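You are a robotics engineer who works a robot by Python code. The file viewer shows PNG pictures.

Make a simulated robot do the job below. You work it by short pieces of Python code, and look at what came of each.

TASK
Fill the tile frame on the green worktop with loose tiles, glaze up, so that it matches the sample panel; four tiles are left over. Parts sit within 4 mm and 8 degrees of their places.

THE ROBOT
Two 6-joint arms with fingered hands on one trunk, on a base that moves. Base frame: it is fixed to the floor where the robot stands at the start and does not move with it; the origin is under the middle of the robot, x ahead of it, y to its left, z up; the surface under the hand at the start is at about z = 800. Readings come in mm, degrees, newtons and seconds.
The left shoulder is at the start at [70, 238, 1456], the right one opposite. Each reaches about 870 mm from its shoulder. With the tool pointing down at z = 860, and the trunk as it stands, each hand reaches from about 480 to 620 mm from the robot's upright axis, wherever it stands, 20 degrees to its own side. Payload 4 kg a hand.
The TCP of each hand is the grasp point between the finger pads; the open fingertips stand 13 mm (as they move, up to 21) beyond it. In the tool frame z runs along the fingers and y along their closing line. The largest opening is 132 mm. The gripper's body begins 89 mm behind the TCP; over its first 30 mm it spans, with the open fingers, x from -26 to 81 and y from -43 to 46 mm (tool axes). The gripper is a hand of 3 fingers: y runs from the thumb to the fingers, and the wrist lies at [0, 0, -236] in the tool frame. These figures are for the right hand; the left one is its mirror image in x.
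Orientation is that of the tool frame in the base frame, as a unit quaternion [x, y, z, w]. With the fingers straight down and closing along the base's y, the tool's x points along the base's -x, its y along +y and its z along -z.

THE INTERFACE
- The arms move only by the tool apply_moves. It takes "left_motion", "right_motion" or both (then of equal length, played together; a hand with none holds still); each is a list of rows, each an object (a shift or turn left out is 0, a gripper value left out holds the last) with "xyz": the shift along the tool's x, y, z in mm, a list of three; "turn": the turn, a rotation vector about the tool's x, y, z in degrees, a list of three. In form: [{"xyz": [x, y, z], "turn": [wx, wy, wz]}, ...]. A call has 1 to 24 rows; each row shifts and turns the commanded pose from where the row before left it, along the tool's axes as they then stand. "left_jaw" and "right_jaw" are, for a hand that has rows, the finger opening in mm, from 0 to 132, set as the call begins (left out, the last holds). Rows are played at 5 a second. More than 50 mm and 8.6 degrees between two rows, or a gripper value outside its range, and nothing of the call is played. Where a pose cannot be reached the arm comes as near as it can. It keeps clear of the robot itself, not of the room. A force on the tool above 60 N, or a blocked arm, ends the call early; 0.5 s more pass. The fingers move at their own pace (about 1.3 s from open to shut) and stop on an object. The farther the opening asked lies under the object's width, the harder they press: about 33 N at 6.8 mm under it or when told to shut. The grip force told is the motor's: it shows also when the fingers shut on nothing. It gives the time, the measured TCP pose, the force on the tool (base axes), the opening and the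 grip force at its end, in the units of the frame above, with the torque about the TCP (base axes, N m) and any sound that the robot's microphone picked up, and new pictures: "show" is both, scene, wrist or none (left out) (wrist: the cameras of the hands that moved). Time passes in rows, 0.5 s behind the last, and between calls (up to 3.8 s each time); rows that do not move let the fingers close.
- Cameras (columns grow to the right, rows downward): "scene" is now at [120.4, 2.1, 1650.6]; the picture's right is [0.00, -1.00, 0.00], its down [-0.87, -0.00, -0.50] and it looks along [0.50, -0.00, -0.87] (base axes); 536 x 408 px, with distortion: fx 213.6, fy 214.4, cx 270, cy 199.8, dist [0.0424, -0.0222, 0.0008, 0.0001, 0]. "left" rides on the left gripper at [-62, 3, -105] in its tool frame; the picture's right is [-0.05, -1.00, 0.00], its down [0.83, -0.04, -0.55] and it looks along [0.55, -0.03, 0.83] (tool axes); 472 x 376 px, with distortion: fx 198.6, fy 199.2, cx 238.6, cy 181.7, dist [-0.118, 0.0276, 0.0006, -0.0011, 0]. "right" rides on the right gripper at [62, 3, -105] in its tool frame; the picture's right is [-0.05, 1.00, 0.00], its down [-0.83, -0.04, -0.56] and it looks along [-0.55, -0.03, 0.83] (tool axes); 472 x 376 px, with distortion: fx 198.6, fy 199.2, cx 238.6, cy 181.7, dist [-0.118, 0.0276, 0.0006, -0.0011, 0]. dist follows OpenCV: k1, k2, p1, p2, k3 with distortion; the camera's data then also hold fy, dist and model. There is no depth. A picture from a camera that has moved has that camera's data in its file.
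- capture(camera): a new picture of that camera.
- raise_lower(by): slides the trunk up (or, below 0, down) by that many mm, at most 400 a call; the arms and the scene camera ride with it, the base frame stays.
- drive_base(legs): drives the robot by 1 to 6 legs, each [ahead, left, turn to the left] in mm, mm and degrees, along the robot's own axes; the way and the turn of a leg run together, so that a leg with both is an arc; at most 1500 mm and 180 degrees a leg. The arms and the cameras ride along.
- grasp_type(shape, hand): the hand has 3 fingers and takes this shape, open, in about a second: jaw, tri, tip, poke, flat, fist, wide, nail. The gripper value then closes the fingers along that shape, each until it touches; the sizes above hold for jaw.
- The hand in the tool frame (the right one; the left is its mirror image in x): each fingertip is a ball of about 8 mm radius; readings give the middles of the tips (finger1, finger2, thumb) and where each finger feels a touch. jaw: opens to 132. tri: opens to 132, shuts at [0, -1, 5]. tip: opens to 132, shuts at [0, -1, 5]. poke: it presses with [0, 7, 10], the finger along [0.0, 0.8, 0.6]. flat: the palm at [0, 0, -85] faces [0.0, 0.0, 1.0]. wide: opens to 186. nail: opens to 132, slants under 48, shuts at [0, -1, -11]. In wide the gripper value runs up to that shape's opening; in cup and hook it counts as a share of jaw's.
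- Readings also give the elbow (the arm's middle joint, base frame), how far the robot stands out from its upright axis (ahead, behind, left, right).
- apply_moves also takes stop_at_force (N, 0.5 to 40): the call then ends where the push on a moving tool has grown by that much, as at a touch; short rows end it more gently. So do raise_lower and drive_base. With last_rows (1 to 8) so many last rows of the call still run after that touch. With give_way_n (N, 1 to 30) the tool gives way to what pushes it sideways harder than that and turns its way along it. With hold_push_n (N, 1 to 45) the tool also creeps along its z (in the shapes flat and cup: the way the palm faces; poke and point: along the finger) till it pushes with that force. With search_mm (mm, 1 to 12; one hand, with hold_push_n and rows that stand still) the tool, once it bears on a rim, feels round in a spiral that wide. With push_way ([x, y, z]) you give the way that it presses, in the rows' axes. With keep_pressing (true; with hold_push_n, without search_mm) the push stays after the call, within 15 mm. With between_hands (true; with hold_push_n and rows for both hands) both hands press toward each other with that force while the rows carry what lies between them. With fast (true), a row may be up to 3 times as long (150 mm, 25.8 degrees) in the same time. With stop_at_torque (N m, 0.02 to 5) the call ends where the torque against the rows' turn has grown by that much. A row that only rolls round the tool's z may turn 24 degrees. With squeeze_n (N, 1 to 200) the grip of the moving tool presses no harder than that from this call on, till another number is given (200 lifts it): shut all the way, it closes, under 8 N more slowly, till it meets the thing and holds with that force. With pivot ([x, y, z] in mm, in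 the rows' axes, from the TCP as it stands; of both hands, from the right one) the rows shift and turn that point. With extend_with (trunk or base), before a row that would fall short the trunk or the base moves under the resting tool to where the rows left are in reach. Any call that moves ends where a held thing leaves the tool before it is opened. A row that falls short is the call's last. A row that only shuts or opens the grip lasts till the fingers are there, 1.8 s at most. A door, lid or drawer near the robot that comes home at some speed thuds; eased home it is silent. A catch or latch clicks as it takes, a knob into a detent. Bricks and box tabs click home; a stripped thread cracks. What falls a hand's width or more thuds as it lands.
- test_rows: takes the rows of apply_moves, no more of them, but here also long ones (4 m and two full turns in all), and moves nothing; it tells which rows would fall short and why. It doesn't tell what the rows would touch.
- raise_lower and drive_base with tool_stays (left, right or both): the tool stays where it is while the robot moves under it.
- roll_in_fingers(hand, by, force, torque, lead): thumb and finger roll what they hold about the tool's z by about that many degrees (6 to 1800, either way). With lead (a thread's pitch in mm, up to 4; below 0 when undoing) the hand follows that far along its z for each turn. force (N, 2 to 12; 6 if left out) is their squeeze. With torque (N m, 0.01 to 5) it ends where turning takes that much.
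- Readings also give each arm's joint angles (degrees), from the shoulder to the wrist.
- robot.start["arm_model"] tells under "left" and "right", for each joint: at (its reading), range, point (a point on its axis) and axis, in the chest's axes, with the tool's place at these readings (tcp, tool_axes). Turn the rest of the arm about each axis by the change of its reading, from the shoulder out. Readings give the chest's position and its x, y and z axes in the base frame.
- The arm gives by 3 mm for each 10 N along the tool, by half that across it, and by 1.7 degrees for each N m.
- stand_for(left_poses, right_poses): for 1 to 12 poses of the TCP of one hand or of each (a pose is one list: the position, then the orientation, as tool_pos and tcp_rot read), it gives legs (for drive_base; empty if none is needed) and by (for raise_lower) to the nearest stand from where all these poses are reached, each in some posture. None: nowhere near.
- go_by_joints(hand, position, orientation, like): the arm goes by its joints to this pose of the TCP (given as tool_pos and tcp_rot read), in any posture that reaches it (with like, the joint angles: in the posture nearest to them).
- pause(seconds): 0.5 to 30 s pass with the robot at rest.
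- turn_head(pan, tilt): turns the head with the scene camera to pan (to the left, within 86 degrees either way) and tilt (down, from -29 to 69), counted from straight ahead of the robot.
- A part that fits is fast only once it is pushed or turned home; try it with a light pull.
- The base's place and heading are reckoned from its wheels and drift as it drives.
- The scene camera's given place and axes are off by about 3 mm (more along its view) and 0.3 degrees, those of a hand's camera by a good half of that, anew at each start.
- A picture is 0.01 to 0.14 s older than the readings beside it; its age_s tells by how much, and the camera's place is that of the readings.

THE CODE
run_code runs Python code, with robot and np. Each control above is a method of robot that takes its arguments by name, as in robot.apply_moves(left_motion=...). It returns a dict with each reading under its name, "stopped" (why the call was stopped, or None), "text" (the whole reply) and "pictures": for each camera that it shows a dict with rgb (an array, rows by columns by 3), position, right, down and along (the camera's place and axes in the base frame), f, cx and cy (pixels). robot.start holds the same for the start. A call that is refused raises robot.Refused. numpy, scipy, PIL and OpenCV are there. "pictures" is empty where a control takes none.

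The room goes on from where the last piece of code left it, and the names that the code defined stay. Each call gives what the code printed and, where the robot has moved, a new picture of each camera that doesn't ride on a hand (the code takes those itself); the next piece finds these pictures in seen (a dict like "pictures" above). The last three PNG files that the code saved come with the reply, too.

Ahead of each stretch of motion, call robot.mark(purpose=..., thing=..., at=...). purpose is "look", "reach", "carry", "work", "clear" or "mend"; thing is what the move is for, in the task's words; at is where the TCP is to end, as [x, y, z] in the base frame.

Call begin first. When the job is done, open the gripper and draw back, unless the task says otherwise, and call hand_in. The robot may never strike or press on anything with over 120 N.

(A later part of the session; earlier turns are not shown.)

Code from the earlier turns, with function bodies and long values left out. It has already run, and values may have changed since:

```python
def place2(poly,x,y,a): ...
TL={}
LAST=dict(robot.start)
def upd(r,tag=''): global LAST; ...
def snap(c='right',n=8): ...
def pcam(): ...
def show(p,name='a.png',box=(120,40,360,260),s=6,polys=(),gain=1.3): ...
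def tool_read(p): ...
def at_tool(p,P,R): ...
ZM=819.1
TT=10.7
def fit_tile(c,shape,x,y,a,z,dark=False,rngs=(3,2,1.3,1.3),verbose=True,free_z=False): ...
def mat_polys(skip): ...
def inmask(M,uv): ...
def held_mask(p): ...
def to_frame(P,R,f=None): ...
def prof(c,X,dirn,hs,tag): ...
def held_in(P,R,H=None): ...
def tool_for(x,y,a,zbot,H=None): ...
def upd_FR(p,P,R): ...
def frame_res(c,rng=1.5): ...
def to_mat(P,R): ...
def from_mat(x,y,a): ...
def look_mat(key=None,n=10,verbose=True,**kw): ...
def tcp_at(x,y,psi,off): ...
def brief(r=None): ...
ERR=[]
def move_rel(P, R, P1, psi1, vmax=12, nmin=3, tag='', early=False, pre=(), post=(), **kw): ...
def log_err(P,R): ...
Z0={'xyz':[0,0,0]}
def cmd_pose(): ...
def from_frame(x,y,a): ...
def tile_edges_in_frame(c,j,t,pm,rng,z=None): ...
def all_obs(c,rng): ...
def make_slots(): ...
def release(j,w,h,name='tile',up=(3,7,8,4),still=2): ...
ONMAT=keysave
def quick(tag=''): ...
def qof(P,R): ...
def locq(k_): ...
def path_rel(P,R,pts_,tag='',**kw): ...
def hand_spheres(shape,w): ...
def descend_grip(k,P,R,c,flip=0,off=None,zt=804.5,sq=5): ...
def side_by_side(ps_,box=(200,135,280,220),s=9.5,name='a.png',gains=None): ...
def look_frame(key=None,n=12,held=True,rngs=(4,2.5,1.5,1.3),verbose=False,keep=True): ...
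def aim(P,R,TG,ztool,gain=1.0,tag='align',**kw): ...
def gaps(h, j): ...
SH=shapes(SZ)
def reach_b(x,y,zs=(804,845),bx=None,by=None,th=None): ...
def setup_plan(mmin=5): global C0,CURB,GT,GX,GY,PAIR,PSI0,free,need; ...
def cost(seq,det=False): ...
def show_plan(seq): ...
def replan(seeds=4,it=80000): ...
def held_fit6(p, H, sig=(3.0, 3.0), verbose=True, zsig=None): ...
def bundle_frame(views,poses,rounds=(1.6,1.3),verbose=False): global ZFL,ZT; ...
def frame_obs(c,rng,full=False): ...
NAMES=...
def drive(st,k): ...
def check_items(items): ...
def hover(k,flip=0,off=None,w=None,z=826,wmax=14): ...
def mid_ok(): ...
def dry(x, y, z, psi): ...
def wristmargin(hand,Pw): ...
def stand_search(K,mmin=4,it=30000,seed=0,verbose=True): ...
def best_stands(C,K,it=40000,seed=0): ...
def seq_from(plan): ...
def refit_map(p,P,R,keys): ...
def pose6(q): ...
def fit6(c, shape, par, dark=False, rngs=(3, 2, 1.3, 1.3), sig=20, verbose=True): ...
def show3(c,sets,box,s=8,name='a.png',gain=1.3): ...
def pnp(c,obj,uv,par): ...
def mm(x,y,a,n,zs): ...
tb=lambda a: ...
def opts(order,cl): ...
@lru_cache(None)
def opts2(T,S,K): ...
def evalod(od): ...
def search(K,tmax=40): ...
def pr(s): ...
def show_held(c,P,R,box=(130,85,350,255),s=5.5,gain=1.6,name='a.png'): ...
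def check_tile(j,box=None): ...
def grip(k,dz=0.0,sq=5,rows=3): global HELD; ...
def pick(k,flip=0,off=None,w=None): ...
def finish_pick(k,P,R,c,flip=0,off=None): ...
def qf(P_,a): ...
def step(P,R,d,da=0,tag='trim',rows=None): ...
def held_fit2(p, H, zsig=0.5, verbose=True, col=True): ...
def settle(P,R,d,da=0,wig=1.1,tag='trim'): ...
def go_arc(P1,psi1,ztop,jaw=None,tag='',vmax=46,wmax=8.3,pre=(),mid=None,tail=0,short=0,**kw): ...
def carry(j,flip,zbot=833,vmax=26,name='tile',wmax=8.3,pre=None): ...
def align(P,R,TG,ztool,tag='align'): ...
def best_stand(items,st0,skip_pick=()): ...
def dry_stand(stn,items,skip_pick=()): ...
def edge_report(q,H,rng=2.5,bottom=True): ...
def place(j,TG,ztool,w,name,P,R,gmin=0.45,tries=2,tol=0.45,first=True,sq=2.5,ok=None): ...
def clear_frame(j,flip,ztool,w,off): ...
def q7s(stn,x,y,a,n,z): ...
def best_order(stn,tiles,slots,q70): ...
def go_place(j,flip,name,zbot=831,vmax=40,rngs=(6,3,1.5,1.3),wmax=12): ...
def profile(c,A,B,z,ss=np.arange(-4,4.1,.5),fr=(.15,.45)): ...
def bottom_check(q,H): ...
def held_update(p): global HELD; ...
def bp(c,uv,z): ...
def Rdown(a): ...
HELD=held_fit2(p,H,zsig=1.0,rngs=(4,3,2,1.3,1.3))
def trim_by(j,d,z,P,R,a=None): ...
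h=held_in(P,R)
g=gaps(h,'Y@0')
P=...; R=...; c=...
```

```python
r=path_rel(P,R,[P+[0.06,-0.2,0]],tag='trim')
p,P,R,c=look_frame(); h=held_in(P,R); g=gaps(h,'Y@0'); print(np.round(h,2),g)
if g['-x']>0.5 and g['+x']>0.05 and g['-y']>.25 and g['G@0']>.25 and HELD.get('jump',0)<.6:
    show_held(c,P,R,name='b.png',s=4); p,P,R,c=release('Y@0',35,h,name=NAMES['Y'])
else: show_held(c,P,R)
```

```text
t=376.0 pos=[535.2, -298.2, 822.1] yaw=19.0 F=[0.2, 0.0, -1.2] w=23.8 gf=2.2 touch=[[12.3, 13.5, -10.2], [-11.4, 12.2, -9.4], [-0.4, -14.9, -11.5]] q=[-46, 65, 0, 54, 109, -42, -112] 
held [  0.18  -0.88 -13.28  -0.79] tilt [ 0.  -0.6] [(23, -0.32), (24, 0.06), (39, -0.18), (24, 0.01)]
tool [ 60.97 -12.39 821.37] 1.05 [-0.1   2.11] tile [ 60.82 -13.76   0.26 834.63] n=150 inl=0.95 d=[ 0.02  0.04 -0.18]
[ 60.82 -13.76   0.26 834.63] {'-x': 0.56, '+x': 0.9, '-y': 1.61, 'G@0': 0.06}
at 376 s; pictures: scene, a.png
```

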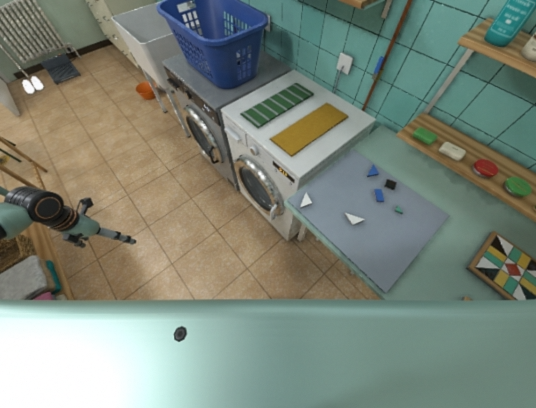

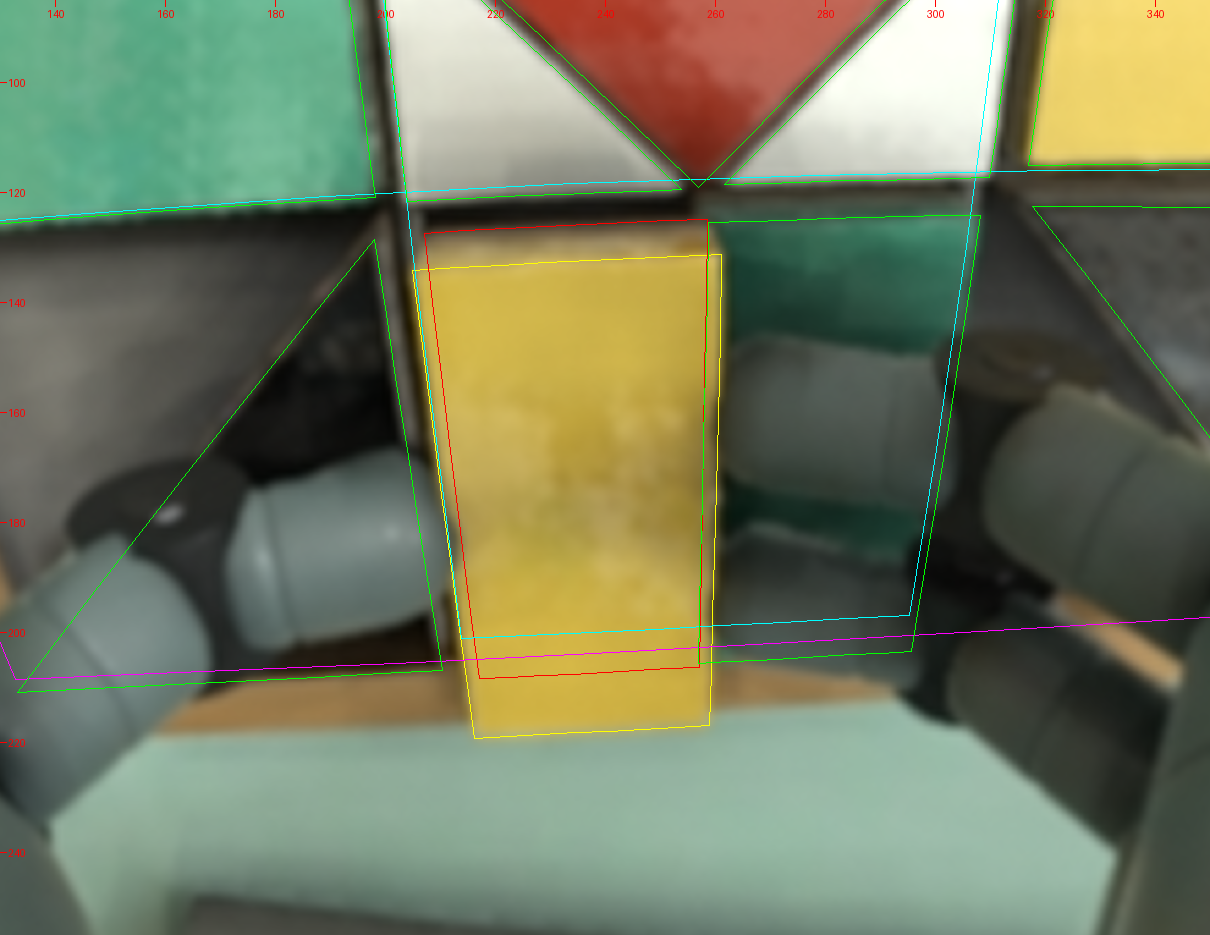

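```python
r=path_rel(P,R,[P+[1.1,-1.2,0],P+[0.42,-0.6,0]],tag='trim')
p,P,R,c=look_frame(); h=held_in(P,R); g=gaps(h,'Y@0'); print(np.round(h,2),g)
if g['-x']>0.5 and g['+x']>0.05 and g['-y']>.25 and g['G@0']>.25 and HELD.get('jump',0)<.6:
    show_held(c,P,R,name='b.png',s=4); p,P,R,c=release('Y@0',35,h,name=NAMES['Y'])
else: show_held(c,P,R)
```

```text
t=376.8 pos=[535.5, -298.7, 822.3] yaw=19.0 F=[-0.1, 0.6, 0.0] w=23.8 gf=2.4 touch=[[11.4, 12.3, -10.0], [-11.0, 12.7, -10.7], [0.3, -15.1, -12.7]] q=[-45, 65, 0, 54, 108, -42, -112] 
held [  0.17  -0.87 -13.27  -0.81] tilt [ 0.  -0.6] [(23, -0.3), (24, -0.0), (39, -0.21), (24, 0.0)]
tool [ 61.06 -13.05 820.76] 1.07 [-0.09  2.11] tile [ 60.92 -14.41   0.26 834.01] n=148 inl=0.95 d=[ 0.41 -0.55 -0.73]
[ 60.92 -14.41   0.26 834.01] {'-x': 0.65, '+x': 0.81, '-y': 0.96, 'G@0': 0.71}
t=379.2 pos=[536.9, -299.1, 844.9] yaw=19.1 F=[-0.3, 0.1, -0.2] w=35.0 gf=0.0 touch=None q=[-56, 72, 0, 60, 121, -37, -113] 
tool [ 61.65 -14.22 843.93] 1.02 [-0.02  2.08] tile  n=157 inl=0.97 d=[ 0.17  0.08 -0.9 ]
tile [ 61.33 -14.87   0.27 822.73] [(53, -0.21), (24, -0.11), (53, -0.2), (24, -0.3)] mad 0.2
[ 61.77 -14.87 821.52   0.27   0.32  -0.37] [(53, 0.0), (24, -0.0), (53, -0.0), (24, -0.0)]
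top [[90.5, -0.7, 821.8], [32.9, -1.0, 821.4], [33.1, -29.0, 821.3], [90.6, -28.7, 821.6]]
bot [[90.5, -0.7, 811.1], [33.0, -0.9, 810.7], [33.1, -28.9, 810.6], [90.7, -28.7, 810.9]]
off slot [ 0.33 -0.21  0.27] shift in tool [-0.4  -0.46  0.01] {'-x': 1.06, '+x': 0.4, '-y': 0.5, 'G@0': 1.16}
at 379 s; pictures: scene, b.png, a.png
```

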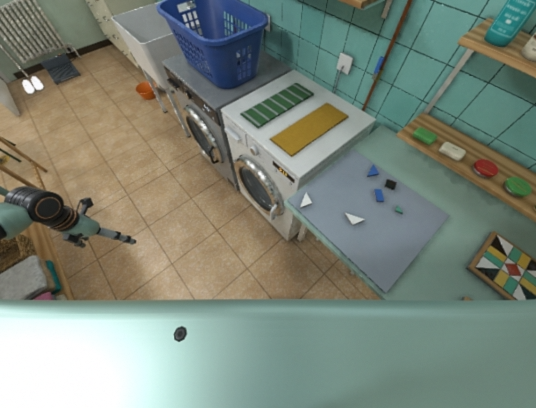

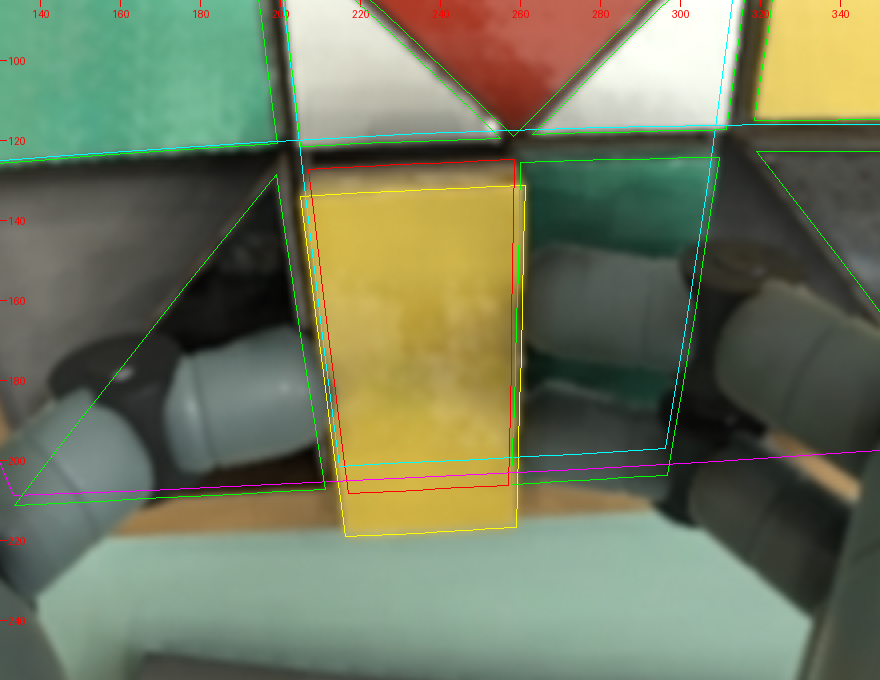

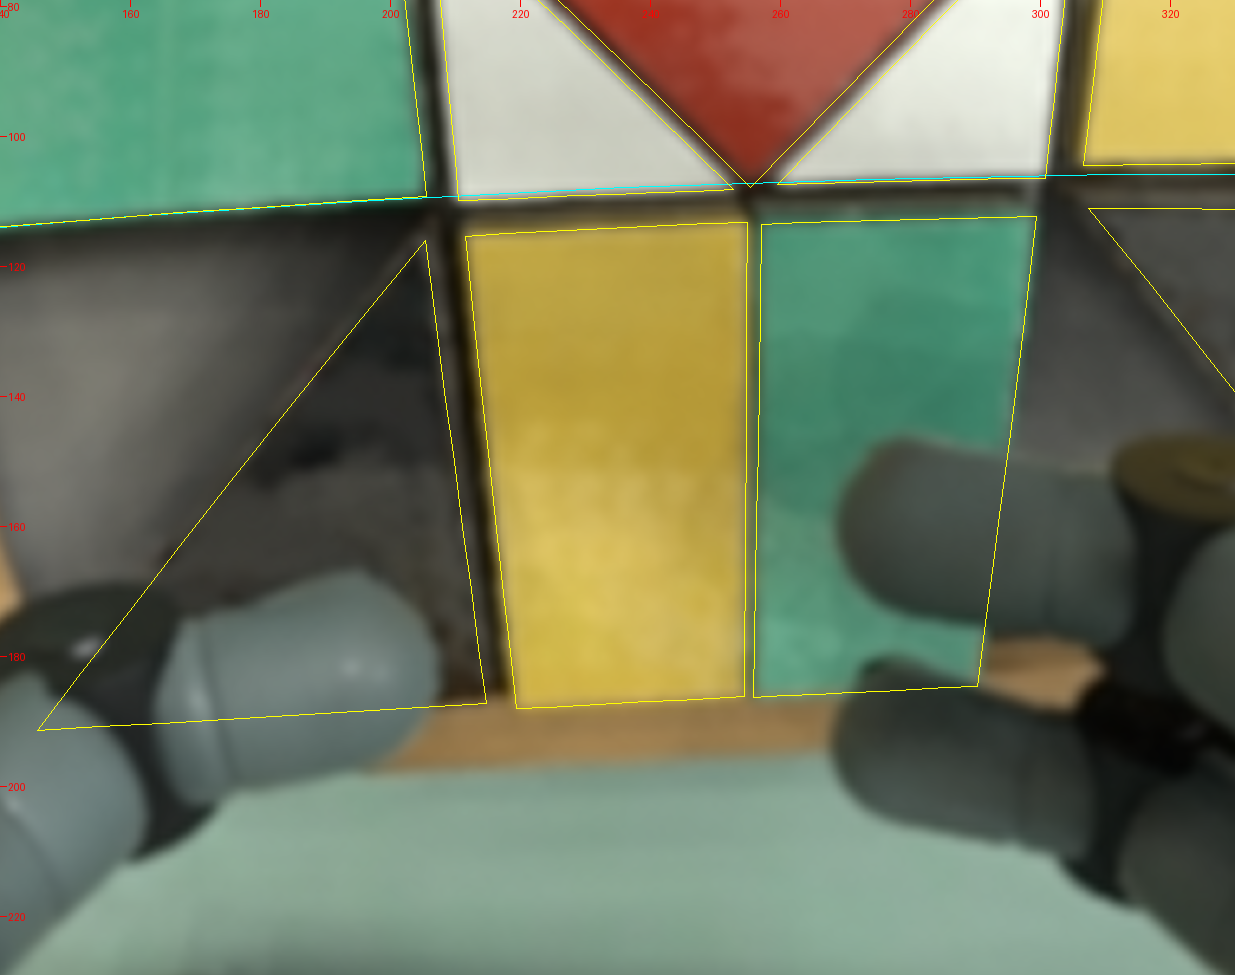

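```python
TILT=0.0
print(ONMAT)
p,P,R,c=hover('W2',0)
t=TL['W2']
show(c,name='b.png',box=(80,40,400,260),s=2.6,polys=[(q,ZM,'yellow') for q in mat_polys('').values()])
par,per=fit_tile(c,t['s'],t['x'],t['y'],t['a'],ZM,verbose=True); print(t)
```

```text
{'xb', 'xB', 'W4', 'xQ', 'W2', 'xg'}
rows 14 turn 102 bow 30 margins [ 8. 26. 99. 58. 48. 26. 11.] 12.6
t=382.5 pos=[459.9, 230.8, 825.4] yaw=120.8 F=[-0.1, -0.6, 0.5] w=36.8 gf=0.0 touch=None q=[12, 12, 0, 76, 12, -88, -161] 
loc {'n': 134, 'mad': 0.10203698589066318, 'inl': 0.9477611940298507, 'd': array([-0.24, -1.13,  0.25,  0.06,  0.03,  0.57])}
tool [461.31 234.39 825.72] 121.07 [0.11 0.05]
tile [ 464.35  237.32 -239.26  818.88] [(51, 0.0), (75, 0.0), (52, -0.01)] mad 0.1
{'s': 'T', 'x': np.float64(464.32865825882766), 'y': np.float64(237.3989813861277), 'a': np.float64(-239.64076205519208), 'fit': True}
at 382 s; pictures: scene, b.png
```

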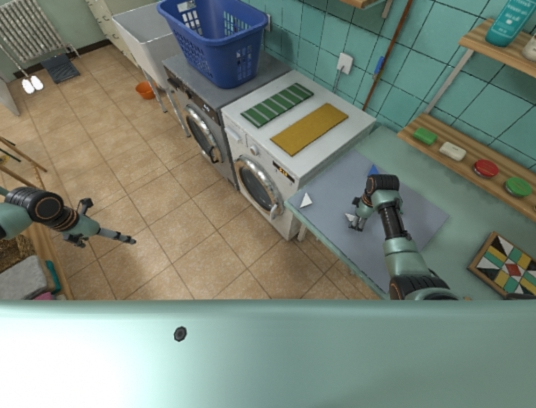

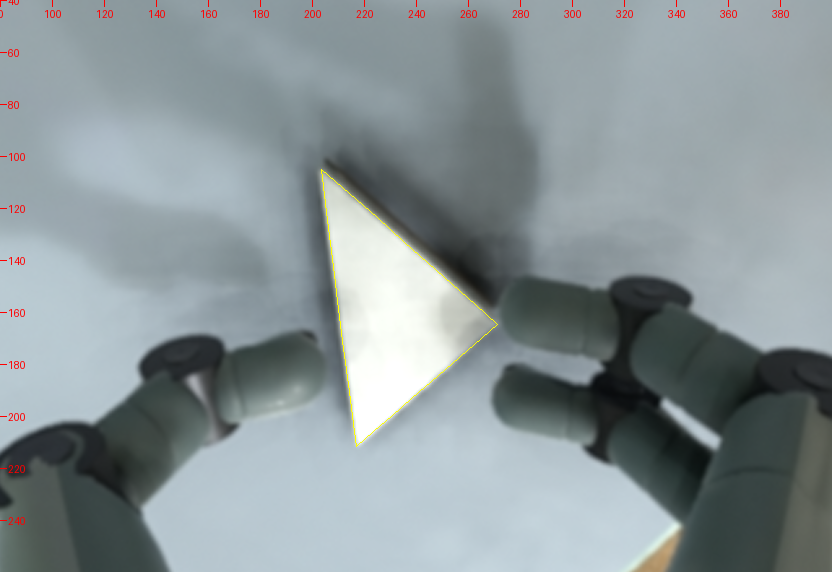

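```python
def finish_pick2(k,P,R,c,flip=0,zt=804.1):
    p,P,R,c,par=descend_grip(k,P,R,c,flip=flip,zt=zt); H=HELD; R0=Rdown(0); v=R0@np.array([H['xt'],H['yt'],H['z']]); pl=place2(SH[H['s']],v[0],v[1],H['a'])
    show(at_tool(p,np.zeros(3),R0),box=(150,85,330,250),s=4.2,polys=[(pl,v[2],'yellow'),(pl,v[2]-TT,'red')])
    return p,P,R,c
p,P,R,c=finish_pick2('W2',P,R,c)
print(HELD,LAST['right_fingertips'])
```

```text
tile [ 464.35  237.32 -239.26  818.88] [(51, 0.0), (75, 0.0), (52, -0.01)] mad 0.1
t=383.7 pos=[458.7, 232.9, 804.6] yaw=120.1 F=[-0.3, -1.1, 4.6] w=37.0 gf=0.1 touch=[[10.9, 23.6, -3.1], [-11.9, 22.3, -3.2], [-0.5, -28.5, -3.6]] q=[13, 12, 0, 70, 11, -84, -162] 
tool [461.15 236.76 805.13] 120.54 [ 0.03 -0.04]
  move [  0.46   1.4  -22.11] error [-0.62  0.97  1.52] -0.2
tile in tool [  1.16  -3.04 -13.75]
t=384.8 pos=[458.5, 232.9, 804.2] yaw=120.1 F=[-0.2, 0.2, 3.4] w=29.5 gf=4.4 touch=[[8.5, 18.3, -6.3], [-10.5, 16.8, -6.0], [-0.2, -17.0, -11.7]] q=[13, 12, 0, 70, 11, -84, -162] 
Traceback (most recent call last):
  File "code227", line 2, in finish_pick2
    p,P,R,c,par=descend_grip(k,P,R,c,flip=flip,zt=zt); H=HELD; R0=Rdown(0); v=R0@np.array([H['xt'],H['yt'],H['z']]); pl=place2(SH[H['s']],v[0],v[1],H['a'])
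                ~~~~~~~~~~~~^^^^^^^^^^^^^^^^^^^^^^^^^
  File "code72", line 9, in descend_grip
    return grip(k,float(np.clip(P[2]-804.6,0,2.0)),sq=sq)
  File "code56", line 9, in look_mat
    p=snap(n=n); Pr,Rr=tool_read(p); P,R,info=localize(p,mat_obs,*to_mat(Pr,Rr),verbose=verbose,**kw)
                                              ~~~~~~~~^^^^^^^^^^^^^^^^^^^^^^^^^^^^^^^^^^^^^^^^^^^^^^^
  File "code28", line 19, in localize
    uv,X,N,k=obsf(at_tool(p,*mk(d)),rng); dr=camrays(p,uv)
    ^^^^^^^^
ValueError: not enough values to unpack (expected 4, got 0)
at 385 s; pictures: scene
```

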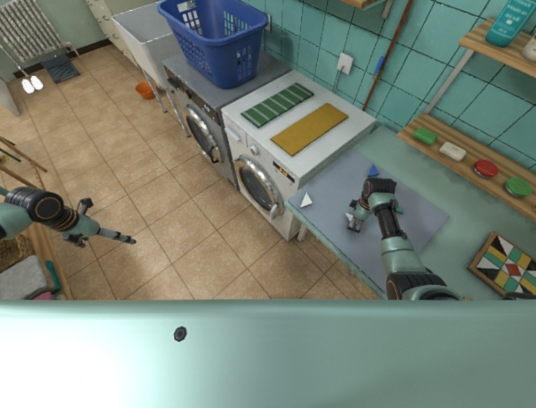

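```python
def grip(k,dz=0.0,sq=5,rows=3):
    t=TL[k]
    r=upd(robot.apply_moves(right_motion=[{'xyz':[0,0,float(dz)]}]+[Z0]*(rows-1),right_jaw=0,squeeze_n=sq),'close'); brief()
    ONMAT.discard(k); return fit_in_hand(k)
def fit_in_hand(k):
    global HELD
    t=TL[k]; p=snap(n=12)
    H=dict(k=k,s=t['s'],x=0.1,y=-3.2,z=-14.2,a=0.,z0=-14.2)
    HELD=held_fit2(p,H,zsig=0.7); HELD['z0']=0.5*(HELD['z']-14.2)+0.2
    return p,None,None,None,None
p,*_=fit_in_hand('W2'); print(HELD,LAST['right_fingertips'],ONMAT)
H=HELD; R0=Rdown(0); v=R0@np.array([H['xt'],H['yt'],H['z']]); pl=place2(SH[H['s']],v[0],v[1],H['a'])
show(at_tool(p,np.zeros(3),R0),box=(150,85,330,250),s=4.2,polys=[(pl,v[2],'yellow'),(pl,v[2]-TT,'red')])
```

```text
held [  0.59  -3.01 -14.04  -1.48] tilt [-0.4 -0.1] [(41, 0.0), (62, 0.05), (38, 0.0)]
{'k': 'W2', 's': 'T', 'x': np.float64(0.5941448122738728), 'y': np.float64(-3.014682764412909), 'z': np.float64(-14.035007897825798), 'a': np.float64(-1.4774685732211645), 'z0': np.float64(-13.917503948912898), 'xt': np.float64(0.5995241583735402), 'yt': np.float64(-2.976618092906059), 'tx': np.float64(-0.4076567839886149), 'ty': np.float64(-0.05761055708985823)} [[12.1, 22.9, -11.2], [-12.1, 21.6, -10.4], [0.6, -24.8, -12.5]] {'xb', 'xB', 'W4', 'xQ', 'xg'}
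at 385 s; pictures: a.png
```

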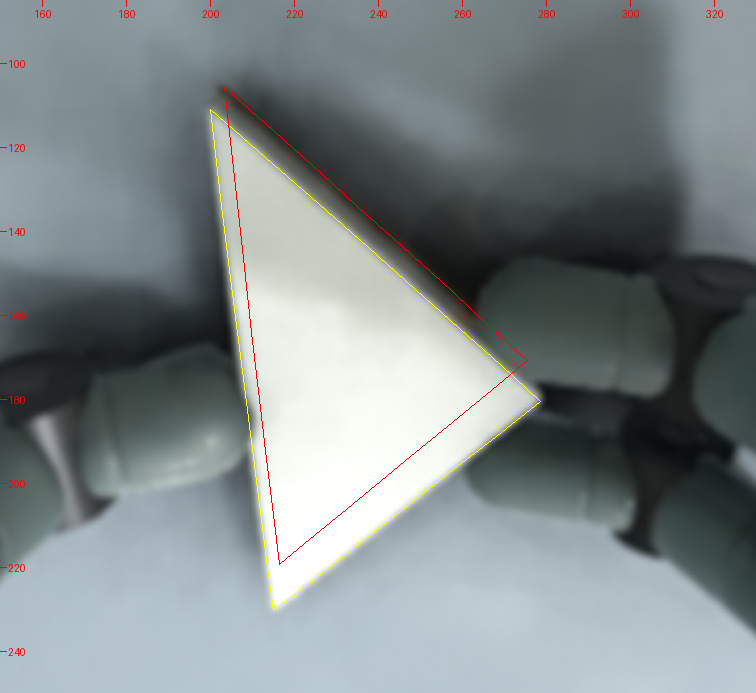

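```python
r=carry('W@0',0,zbot=830,vmax=36,wmax=16,name=NAMES['W'],pre=[{'xyz':[0,0,-z]} for z in (2.5,7,9)]); assert not r['stopped'],r['stopped']
p,P,R,c=look_frame('W@0h',rngs=(6,3,1.5,1.3)); h=held_in(P,R); print(gaps(h,'W@0'))
show_held(c,P,R)
print(HELD)
bottom_check(p,HELD)
for d in (0,0.4,0.6,0.8):
  for a in (-135,-135.4):
    TG=(70.97-d*.707,50.99+d*.707,a); print(np.round(TG,2),gaps(TG,'W@0'))
```

```text
rows 21 turn -236 bow 0 margins [15. 26. 99. 55. 68. 28. 11.] 16.0
t=389.6 pos=[528.2, -235.6, 825.9] yaw=-114.2 F=[0.0, 0.0, -0.1] w=27.9 gf=5.2 touch=[[7.2, 17.2, -8.8], [-6.5, 16.1, -9.3], [-1.0, -17.4, -12.1]] q=[-52, 71, 0, 70, 97, -36, 44] 
held [  0.74  -3.4  -13.45  -1.5 ] tilt [-0.8  0.2] [(40, 0.11), (62, 0.0), (36, -0.02)]
tool [ 73.2   49.89 826.16] -132.14 [ 0.09 -0.07] tile [  71.15   52.73 -133.64  839.6 ] n=282 inl=0.92 d=[-0.37  0.45  0.35]
{'-x': 2.6, '+x': 0.16, '-y': 1.61, '+y': -0.19, 'B@0': -0.97}
{'k': 'W2', 's': 'T', 'x': np.float64(0.7386295777778986), 'y': np.float64(-3.3976939263899304), 'z': np.float64(-13.445264986187016), 'a': np.float64(-1.4978603463931603), 'z0': np.float64(-13.917503948912898), 'xt': np.float64(0.7171991596325873), 'yt': np.float64(-3.322018704560528), 'tx': np.float64(-0.810472352165416), 'ty': np.float64(0.22951715041364645), 'jump': np.float64(0.14448476550402578)}
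  lower edge outward by [-0.73, -0.87]
[  70.97   50.99 -135.  ] {'-x': 1.96, '+x': 0.79, '-y': 0.76, '+y': 1.98, 'B@0': 1.05}
[  70.97   50.99 -135.4 ] {'-x': 1.83, '+x': 0.53, '-y': 0.63, '+y': 2.12, 'B@0': 1.33}
[  70.69   51.27 -135.  ] {'-x': 1.67, '+x': 1.07, '-y': 1.04, '+y': 1.7, 'B@0': 0.65}
[  70.69   51.27 -135.4 ] {'-x': 1.54, '+x': 0.81, '-y': 0.91, '+y': 1.83, 'B@0': 0.93}
[  70.55   51.41 -135.  ] {'-x': 1.53, '+x': 1.21, '-y': 1.18, '+y': 1.56, 'B@0': 0.45}
[  70.55   51.41 -135.4 ] {'-x': 1.4, '+x': 0.95, '-y': 1.05, '+y': 1.69, 'B@0': 0.73}
[  70.4    51.56 -135.  ] {'-x': 1.39, '+x': 1.35, '-y': 1.33, '+y': 1.42, 'B@0': 0.25}
[  70.4    51.56 -135.4 ] {'-x': 1.26, '+x': 1.09, '-y': 1.2, '+y': 1.55, 'B@0': 0.53}
at 390 s; pictures: scene, a.png
```

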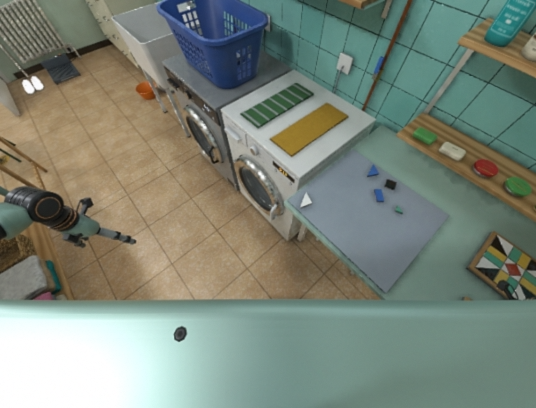

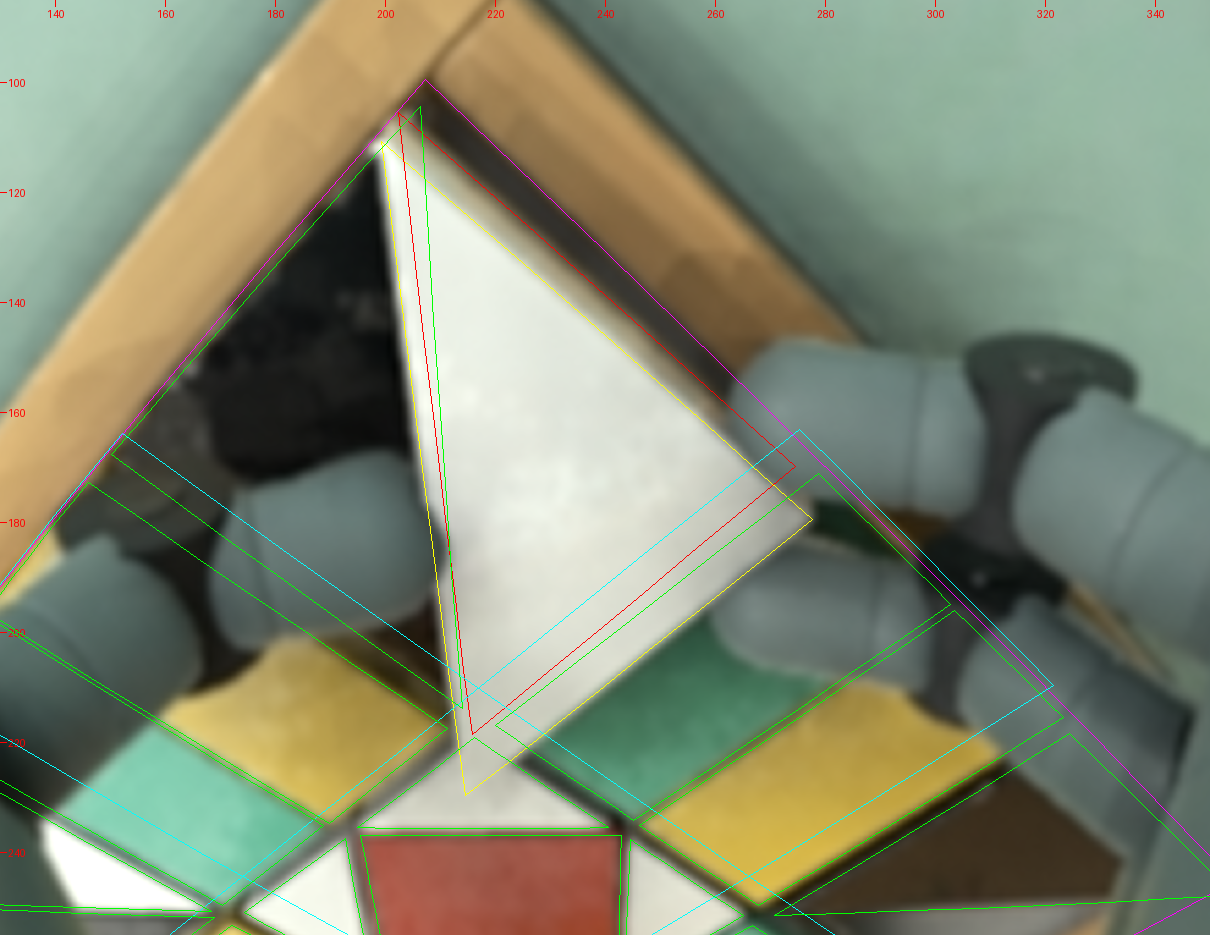

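```python
TG=(70.50,51.44,-135.2); print(gaps(TG,'W@0'))
p,P,R,c,h=place('W@0',TG,821.0,39,NAMES['W'],P,R,gmin=0.25,tries=1,tol=0.8,ok=lambda g:g['+x']>.8 and g['-y']>.8 and g['-x']>.6 and g['+y']>.6)
print(h)
```

```text
{'-x': 1.42, '+x': 1.13, '-y': 1.15, '+y': 1.6, 'B@0': 0.54}
t=390.4 pos=[527.0, -236.1, 821.9] yaw=-115.8 F=[0.2, -0.4, -1.0] w=27.7 gf=2.4 touch=[[7.4, 16.6, -6.7], [-7.1, 15.2, -7.7], [0.3, -18.1, -11.1]] q=[-50, 69, 0, 69, 95, -37, 46] 
held [  0.92  -3.88 -13.26  -1.69] tilt [-0.1  0.3] [(42, 0.09), (59, 0.0), (36, -0.01)]
tool [ 72.25  48.69 821.62] -133.66 [ 0.02 -0.08] tile [  70.08   52.05 -135.35  834.88] n=267 inl=0.91 d=[ 0.02 -0.29 -0.02]
  move [-0.75 -1.33 -5.16] error [-0.19  0.13  0.62] 0.04
  off target [-0.42  0.61 -0.15]
{'-x': 0.95, '+x': 1.45, '-y': 1.7, '+y': 1.04, 'B@0': -0.08}
(np.float64(70.07711824367092), np.float64(52.04851454608947), np.float64(-135.35206364319785), np.float64(834.8763771422845))
at 390 s; pictures: scene, a.png
```

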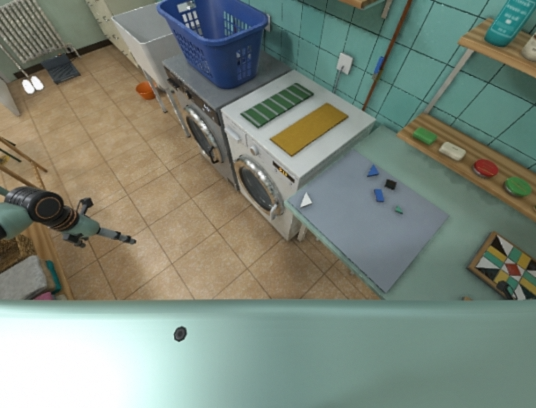

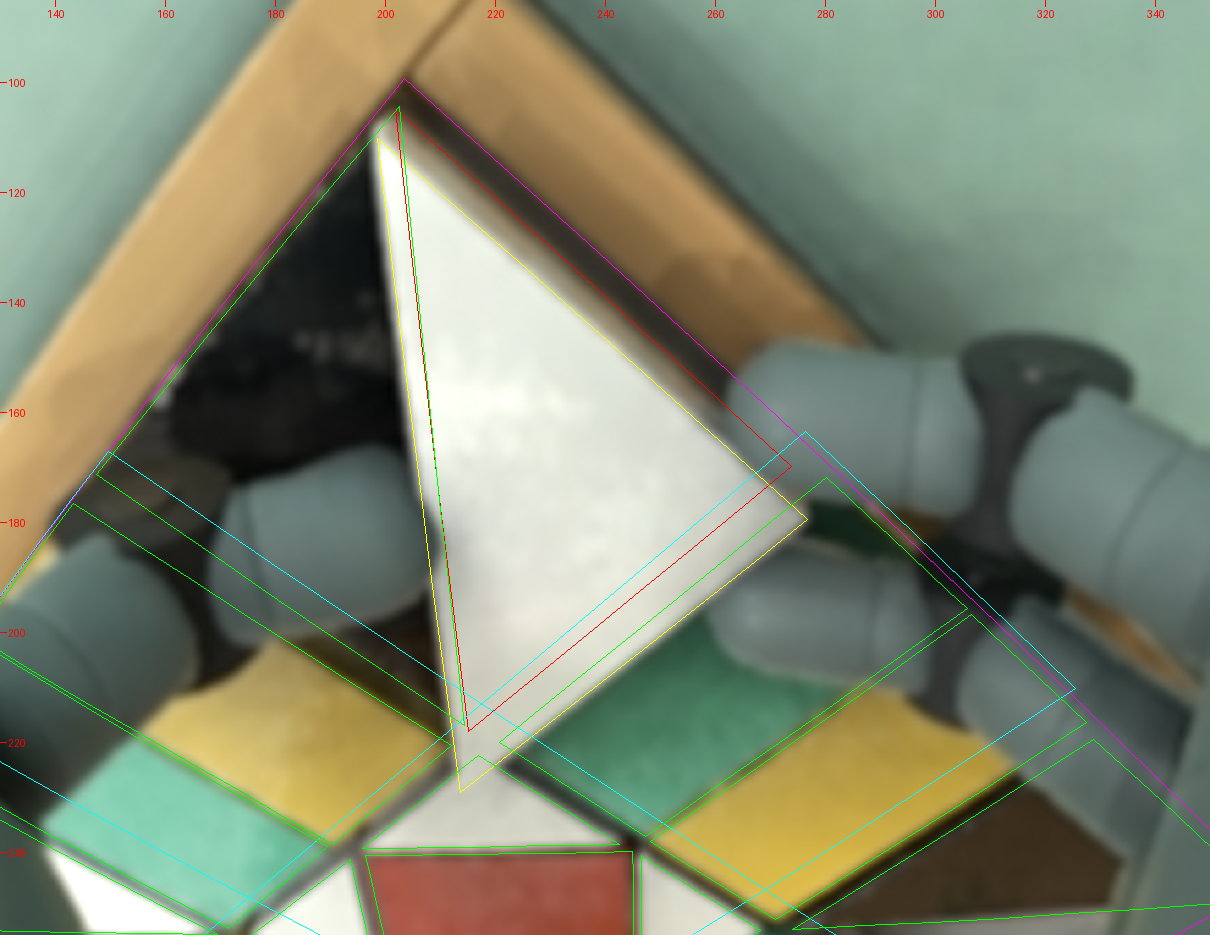

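```python
r=path_rel(P,R,[P+[0.22,-0.33,-0.1]],tag='trim')
p,P,R,c=look_frame(); h=held_in(P,R); g=gaps(h,'W@0'); print(np.round(h,2),g)
if g['B@0']>0.22 and g['+x']>.8 and g['-y']>.8 and g['-x']>.6 and g['+y']>.6 and HELD.get('jump',0)<.6:
    show_held(c,P,R,name='b.png',s=4); p,P,R,c=release('W@0',39,h,name=NAMES['W'])
else: show_held(c,P,R)
```

```text
t=390.7 pos=[527.0, -235.9, 821.9] yaw=-115.7 F=[-0.3, 0.2, -0.1] w=27.9 gf=2.8 touch=[[6.9, 17.6, -7.6], [-7.4, 14.8, -6.9], [-0.3, -17.2, -12.0]] q=[-50, 69, 0, 69, 95, -37, 46] 
held [  0.86  -3.65 -13.44  -1.59] tilt [-0.6  0.1] [(40, 0.1), (58, 0.01), (35, 0.0)]
tool [ 72.33  48.85 821.59] -133.67 [-0.   -0.09] tile [  70.29   52.01 -135.26  835.03] n=273 inl=0.93 d=[ 0.02  0.02 -0.06]
[  70.29   52.01 -135.26  835.03] {'-x': 1.19, '+x': 1.29, '-y': 1.7, '+y': 1.05, 'B@0': 0.03}
at 391 s; pictures: scene, a.png
```

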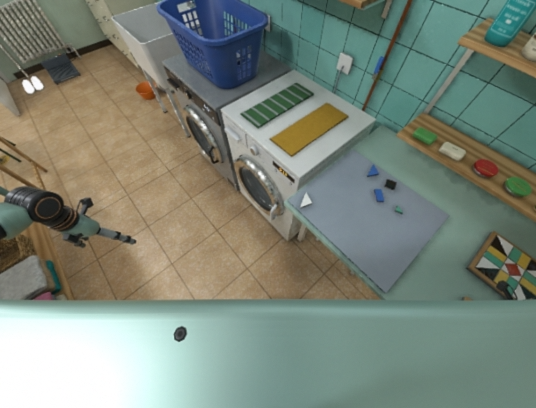

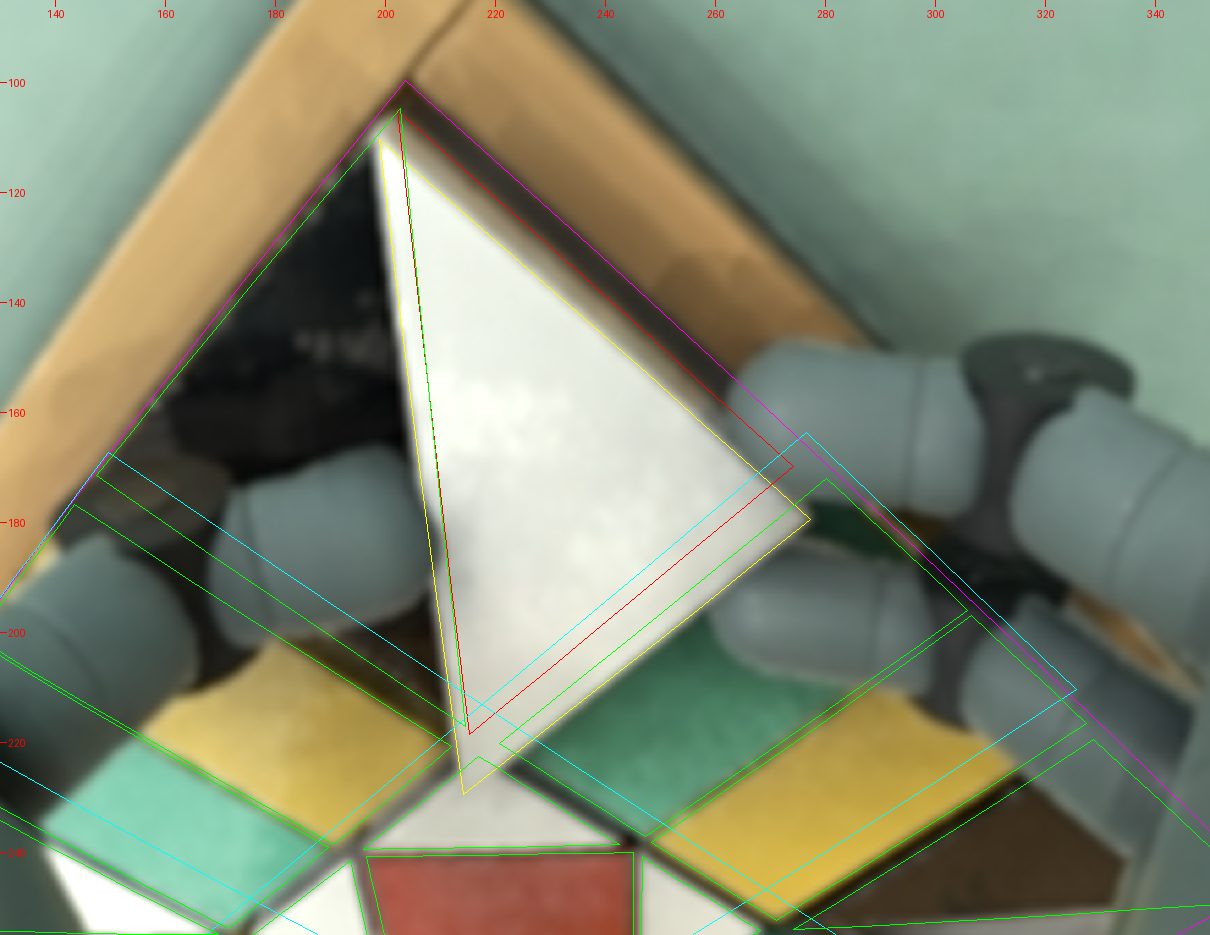

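```python
r=path_rel(P,R,[P+[0.05,-0.32,0]],tag='trim')
p,P,R,c=look_frame(); h=held_in(P,R); g=gaps(h,'W@0'); print(np.round(h,2),g)
if g['B@0']>0.22 and g['+x']>.8 and g['-y']>.8 and g['-x']>.6 and g['+y']>.6 and HELD.get('jump',0)<.6:
    show_held(c,P,R,name='b.png',s=4); p,P,R,c=release('W@0',39,h,name=NAMES['W'])
else: show_held(c,P,R)
```

```text
t=391.2 pos=[528.2, -239.3, 822.1] yaw=-115.7 F=[-1.0, -0.2, -1.5] w=27.6 gf=2.5 touch=[[6.7, 17.3, -9.2], [-7.0, 15.9, -7.5], [-0.7, -16.9, -12.1]] q=[-50, 69, 0, 69, 95, -37, 45] 
held [  0.95  -3.55 -13.46  -1.67] tilt [-1.2 -0.1] [(40, 0.1), (52, 0.1), (34, 0.0)]
tool [ 72.03  47.03 821.9 ] -133.58 [ 0.01 -0.12] tile [  70.1    50.19 -135.25  835.36] n=277 inl=0.90 d=[0.55 1.01 0.36]
[  70.1    50.19 -135.25  835.36] {'-x': 1.01, '+x': 1.49, '-y': -0.13, '+y': 2.87, 'B@0': 1.2}
at 391 s; pictures: scene, a.png
```

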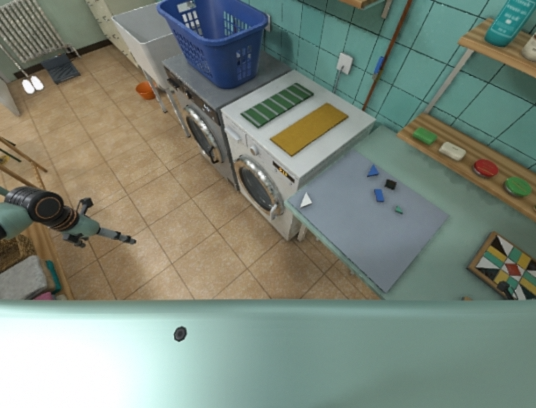

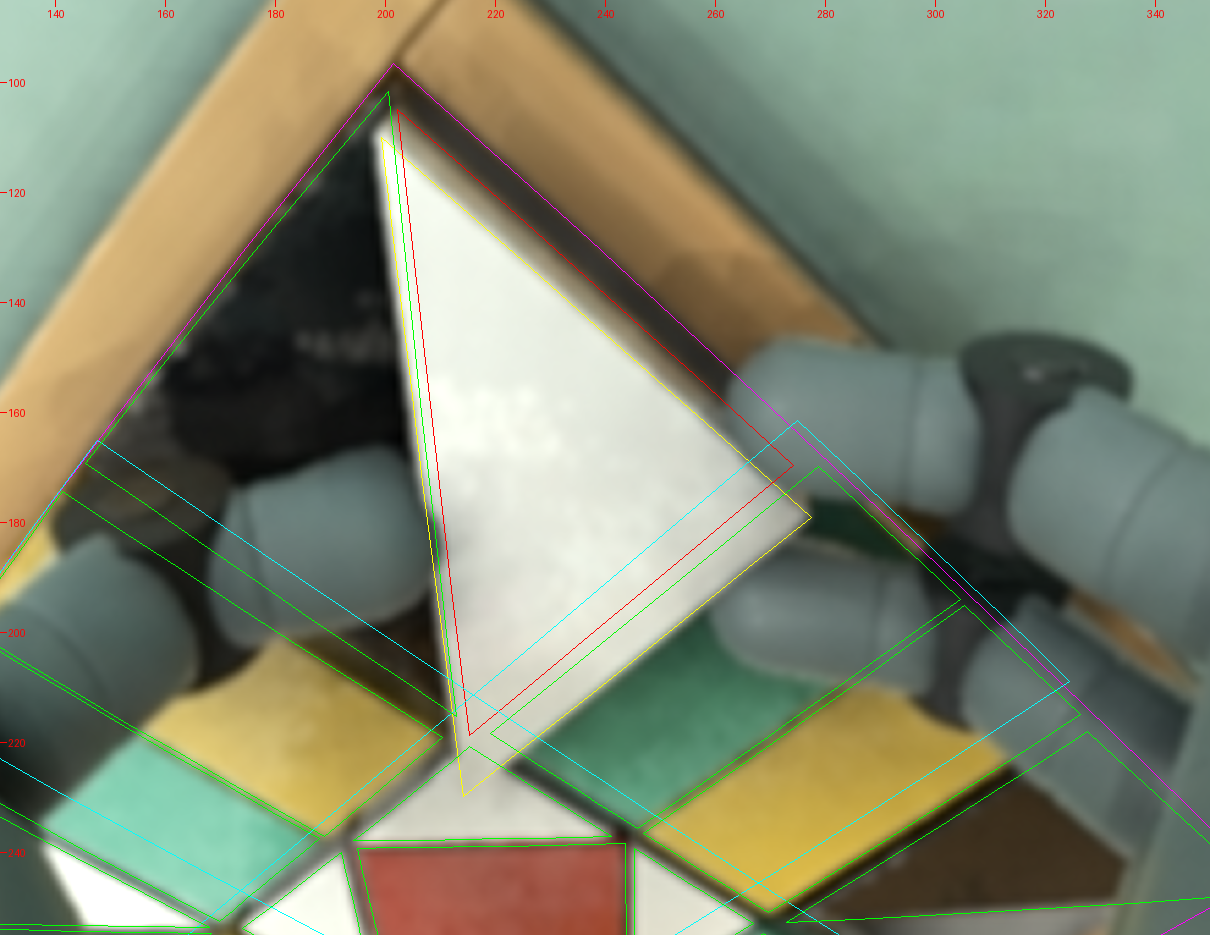

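```python
p,P,R,c=look_frame(); h=held_in(P,R); g=gaps(h,'W@0'); print(np.round(h,2),g)
Pc,Rc=cmd_pose(); Pr,Rr=tool_read(p); print(Pc,Pr, to_frame(Pc,Rc)[0], to_frame(Pr,Rr)[0])
for e in ERR[-12:]: print({k:(np.round(v,2) if not isinstance(v,str) else v) for k,v in e.items()})
```

```text
held [  0.95  -3.55 -13.46  -1.66] tilt [-1.2 -0.1] [(40, 0.1), (52, 0.1), (34, 0.0)]
tool [ 72.03  47.04 821.91] -133.58 [ 0.01 -0.13] tile [  70.1    50.2  -135.25  835.37] n=274 inl=0.89 d=[0.   0.01 0.37]
[  70.1    50.2  -135.25  835.37] {'-x': 1.01, '+x': 1.5, '-y': -0.11, '+y': 2.86, 'B@0': 1.19}
[ 527.66276303 -238.02972381  821.64997404] [ 527.47747177 -238.97364073  821.54687707] [ 72.4916677   47.87757353 821.64997404] [ 72.02558295  47.03610041 821.54687707]
{'tag': 'trimT', 'P': array([ 72.62, -48.84, 816.98]), 'P1': array([ 72.91, -49.22, 816.98]), 'psi1': np.float64(-44.44), 'a0': np.float64(-44.65), 'got': array([ 73.33, -49.11, 816.07]), 'a1': np.float64(-44.35)}
{'tag': 'trimT', 'P': array([ 73.33, -49.11, 816.07]), 'P1': array([ 73.01, -49.32, 817.2 ]), 'psi1': np.float64(-44.46), 'a0': np.float64(-44.35), 'got': array([ 72.56, -50.19, 818.14]), 'a1': np.float64(-44.27)}
{'tag': 'trimT', 'P': array([ 72.56, -50.19, 818.14]), 'P1': array([ 72.7 , -49.85, 817.44]), 'psi1': np.float64(-44.27), 'a0': np.float64(-44.27), 'got': array([ 72.17, -49.95, 817.13]), 'a1': np.float64(-44.01)}
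{'tag': 'down', 'P': array([374.15, 324.38, 826.54]), 'P1': array([374.45, 324.05, 805.1 ]), 'psi1': np.float64(47.05), 'a0': np.float64(47.16), 'got': array([373.83, 322.97, 805.67]), 'a1': np.float64(47.15)}
{'tag': 'hover', 'P': array([383.47, 291.64, 827.94]), 'P1': array([376.07, 316.47, 823.  ]), 'psi1': np.float64(54.0), 'a0': np.float64(45.82)}
{'tag': 'down', 'P': array([374.23, 316.57, 822.84]), 'P1': array([374.09, 316.26, 803.65]), 'psi1': np.float64(55.76), 'a0': np.float64(54.3), 'got': array([374.14, 316.63, 805.53]), 'a1': np.float64(55.92)}
{'tag': 'alignT', 'P': array([ 61.55, -13.5 , 826.46]), 'P1': array([ 61.11, -13.28, 821.5 ]), 'psi1': np.float64(0.76), 'a0': np.float64(1.99), 'got': array([ 60.85, -14.09, 822.22]), 'a1': np.float64(0.73)}
{'tag': 'trimT', 'P': array([ 60.85, -14.09, 822.22]), 'P1': array([ 61.24, -13.45, 822.22]), 'psi1': np.float64(0.85), 'a0': np.float64(0.73), 'got': array([ 61.83, -12.98, 821.61]), 'a1': np.float64(0.63)}
{'tag': 'trimT', 'P': array([ 61.83, -12.98, 821.61]), 'P1': array([ 61.48, -13.13, 821.61]), 'psi1': np.float64(0.7), 'a0': np.float64(0.63), 'got': array([ 60.39, -12.43, 821.57]), 'a1': np.float64(0.9)}
{'tag': 'trimT', 'P': array([ 60.39, -12.43, 821.57]), 'P1': array([ 60.9 , -12.76, 821.57]), 'psi1': np.float64(0.79), 'a0': np.float64(0.9), 'got': array([ 61.79, -13.76, 822.05]), 'a1': np.float64(1.05)}
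{'tag': 'down', 'P': array([461.31, 234.39, 825.72]), 'P1': array([461.77, 235.79, 803.61]), 'psi1': np.float64(-239.26), 'a0': np.float64(121.07), 'got': array([461.15, 236.76, 805.13]), 'a1': np.float64(120.54)}
{'tag': 'alignT', 'P': array([ 73.2 ,  49.89, 826.16]), 'P1': array([ 72.45,  48.56, 821.  ]), 'psi1': np.float64(-133.7), 'a0': np.float64(-132.14), 'got': array([ 72.25,  48.69, 821.62]), 'a1': np.float64(-133.66)}
at 391 s; pictures: scene
```

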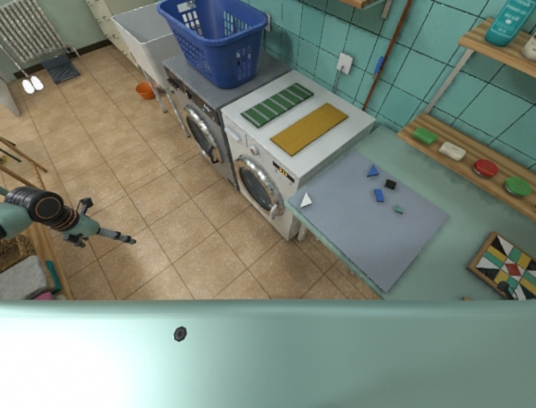

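```python
r=path_rel(P,R,[P+[0.15,0.55,-0.2]]*2,tag='trim')
p,P,R,c=look_frame(); h=held_in(P,R); g=gaps(h,'W@0'); print(np.round(h,2),g)
if g['B@0']>0.2 and g['+x']>.75 and g['-y']>.75 and g['-x']>.6 and g['+y']>.6 and HELD.get('jump',0)<.6:
    show_held(c,P,R,name='b.png',s=4); p,P,R,c=release('W@0',39,h,name=NAMES['W'])
else: show_held(c,P,R)
```

```text
t=391.9 pos=[528.0, -237.4, 820.9] yaw=-115.7 F=[0.1, -0.1, -0.8] w=27.6 gf=2.7 touch=[[6.8, 16.5, -8.8], [-6.5, 15.3, -7.8], [0.3, -17.8, -11.9]] q=[-49, 69, 0, 69, 95, -38, 45] 
held [  0.93  -3.54 -13.47  -1.69] tilt [-1.2 -0.1] [(40, 0.1), (56, 0.05), (35, -0.0)]
tool [ 72.64  48.1  821.23] -133.64 [-0.03 -0.1 ] tile [  70.73   51.24 -135.33  834.7 ] n=266 inl=0.91 d=[-0.29 -0.5   0.49]
[  70.73   51.24 -135.33  834.7 ] {'-x': 1.61, '+x': 0.81, '-y': 0.91, '+y': 1.84, 'B@0': 0.93}
t=394.4 pos=[528.7, -236.2, 842.3] yaw=-115.7 F=[0.3, -0.5, 0.1] w=38.3 gf=0.0 touch=None q=[-62, 79, 0, 74, 109, -29, 44] 
tool [ 72.9   48.64 842.54] -133.61 [-0.02 -0.08] tile  n=309 inl=0.97 d=[-0.42  0.51  0.46]
tile [  71.35   51.13 -135.13  822.73] [(38, -0.09), (75, -0.1), (52, -0.1)] mad 0.1
[  71.2    50.92  822.34 -135.21    0.61    0.18] [(32, 0.0), (75, -0.0), (52, -0.0)]
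top [[89.9, 32.1, 822.1], [90.1, 88.4, 822.7], [33.6, 32.3, 822.3]]
bot [[89.9, 32.2, 811.4], [90.1, 88.5, 812.0], [33.5, 32.4, 811.6]]
off slot [ 0.34  0.15 -0.13] shift in tool [0.34 0.53 0.2 ] {'-x': 2.3, '+x': 0.32, '-y': 0.86, '+y': 1.89, 'B@0': 1.31}
at 394 s; pictures: scene, b.png, a.png
```

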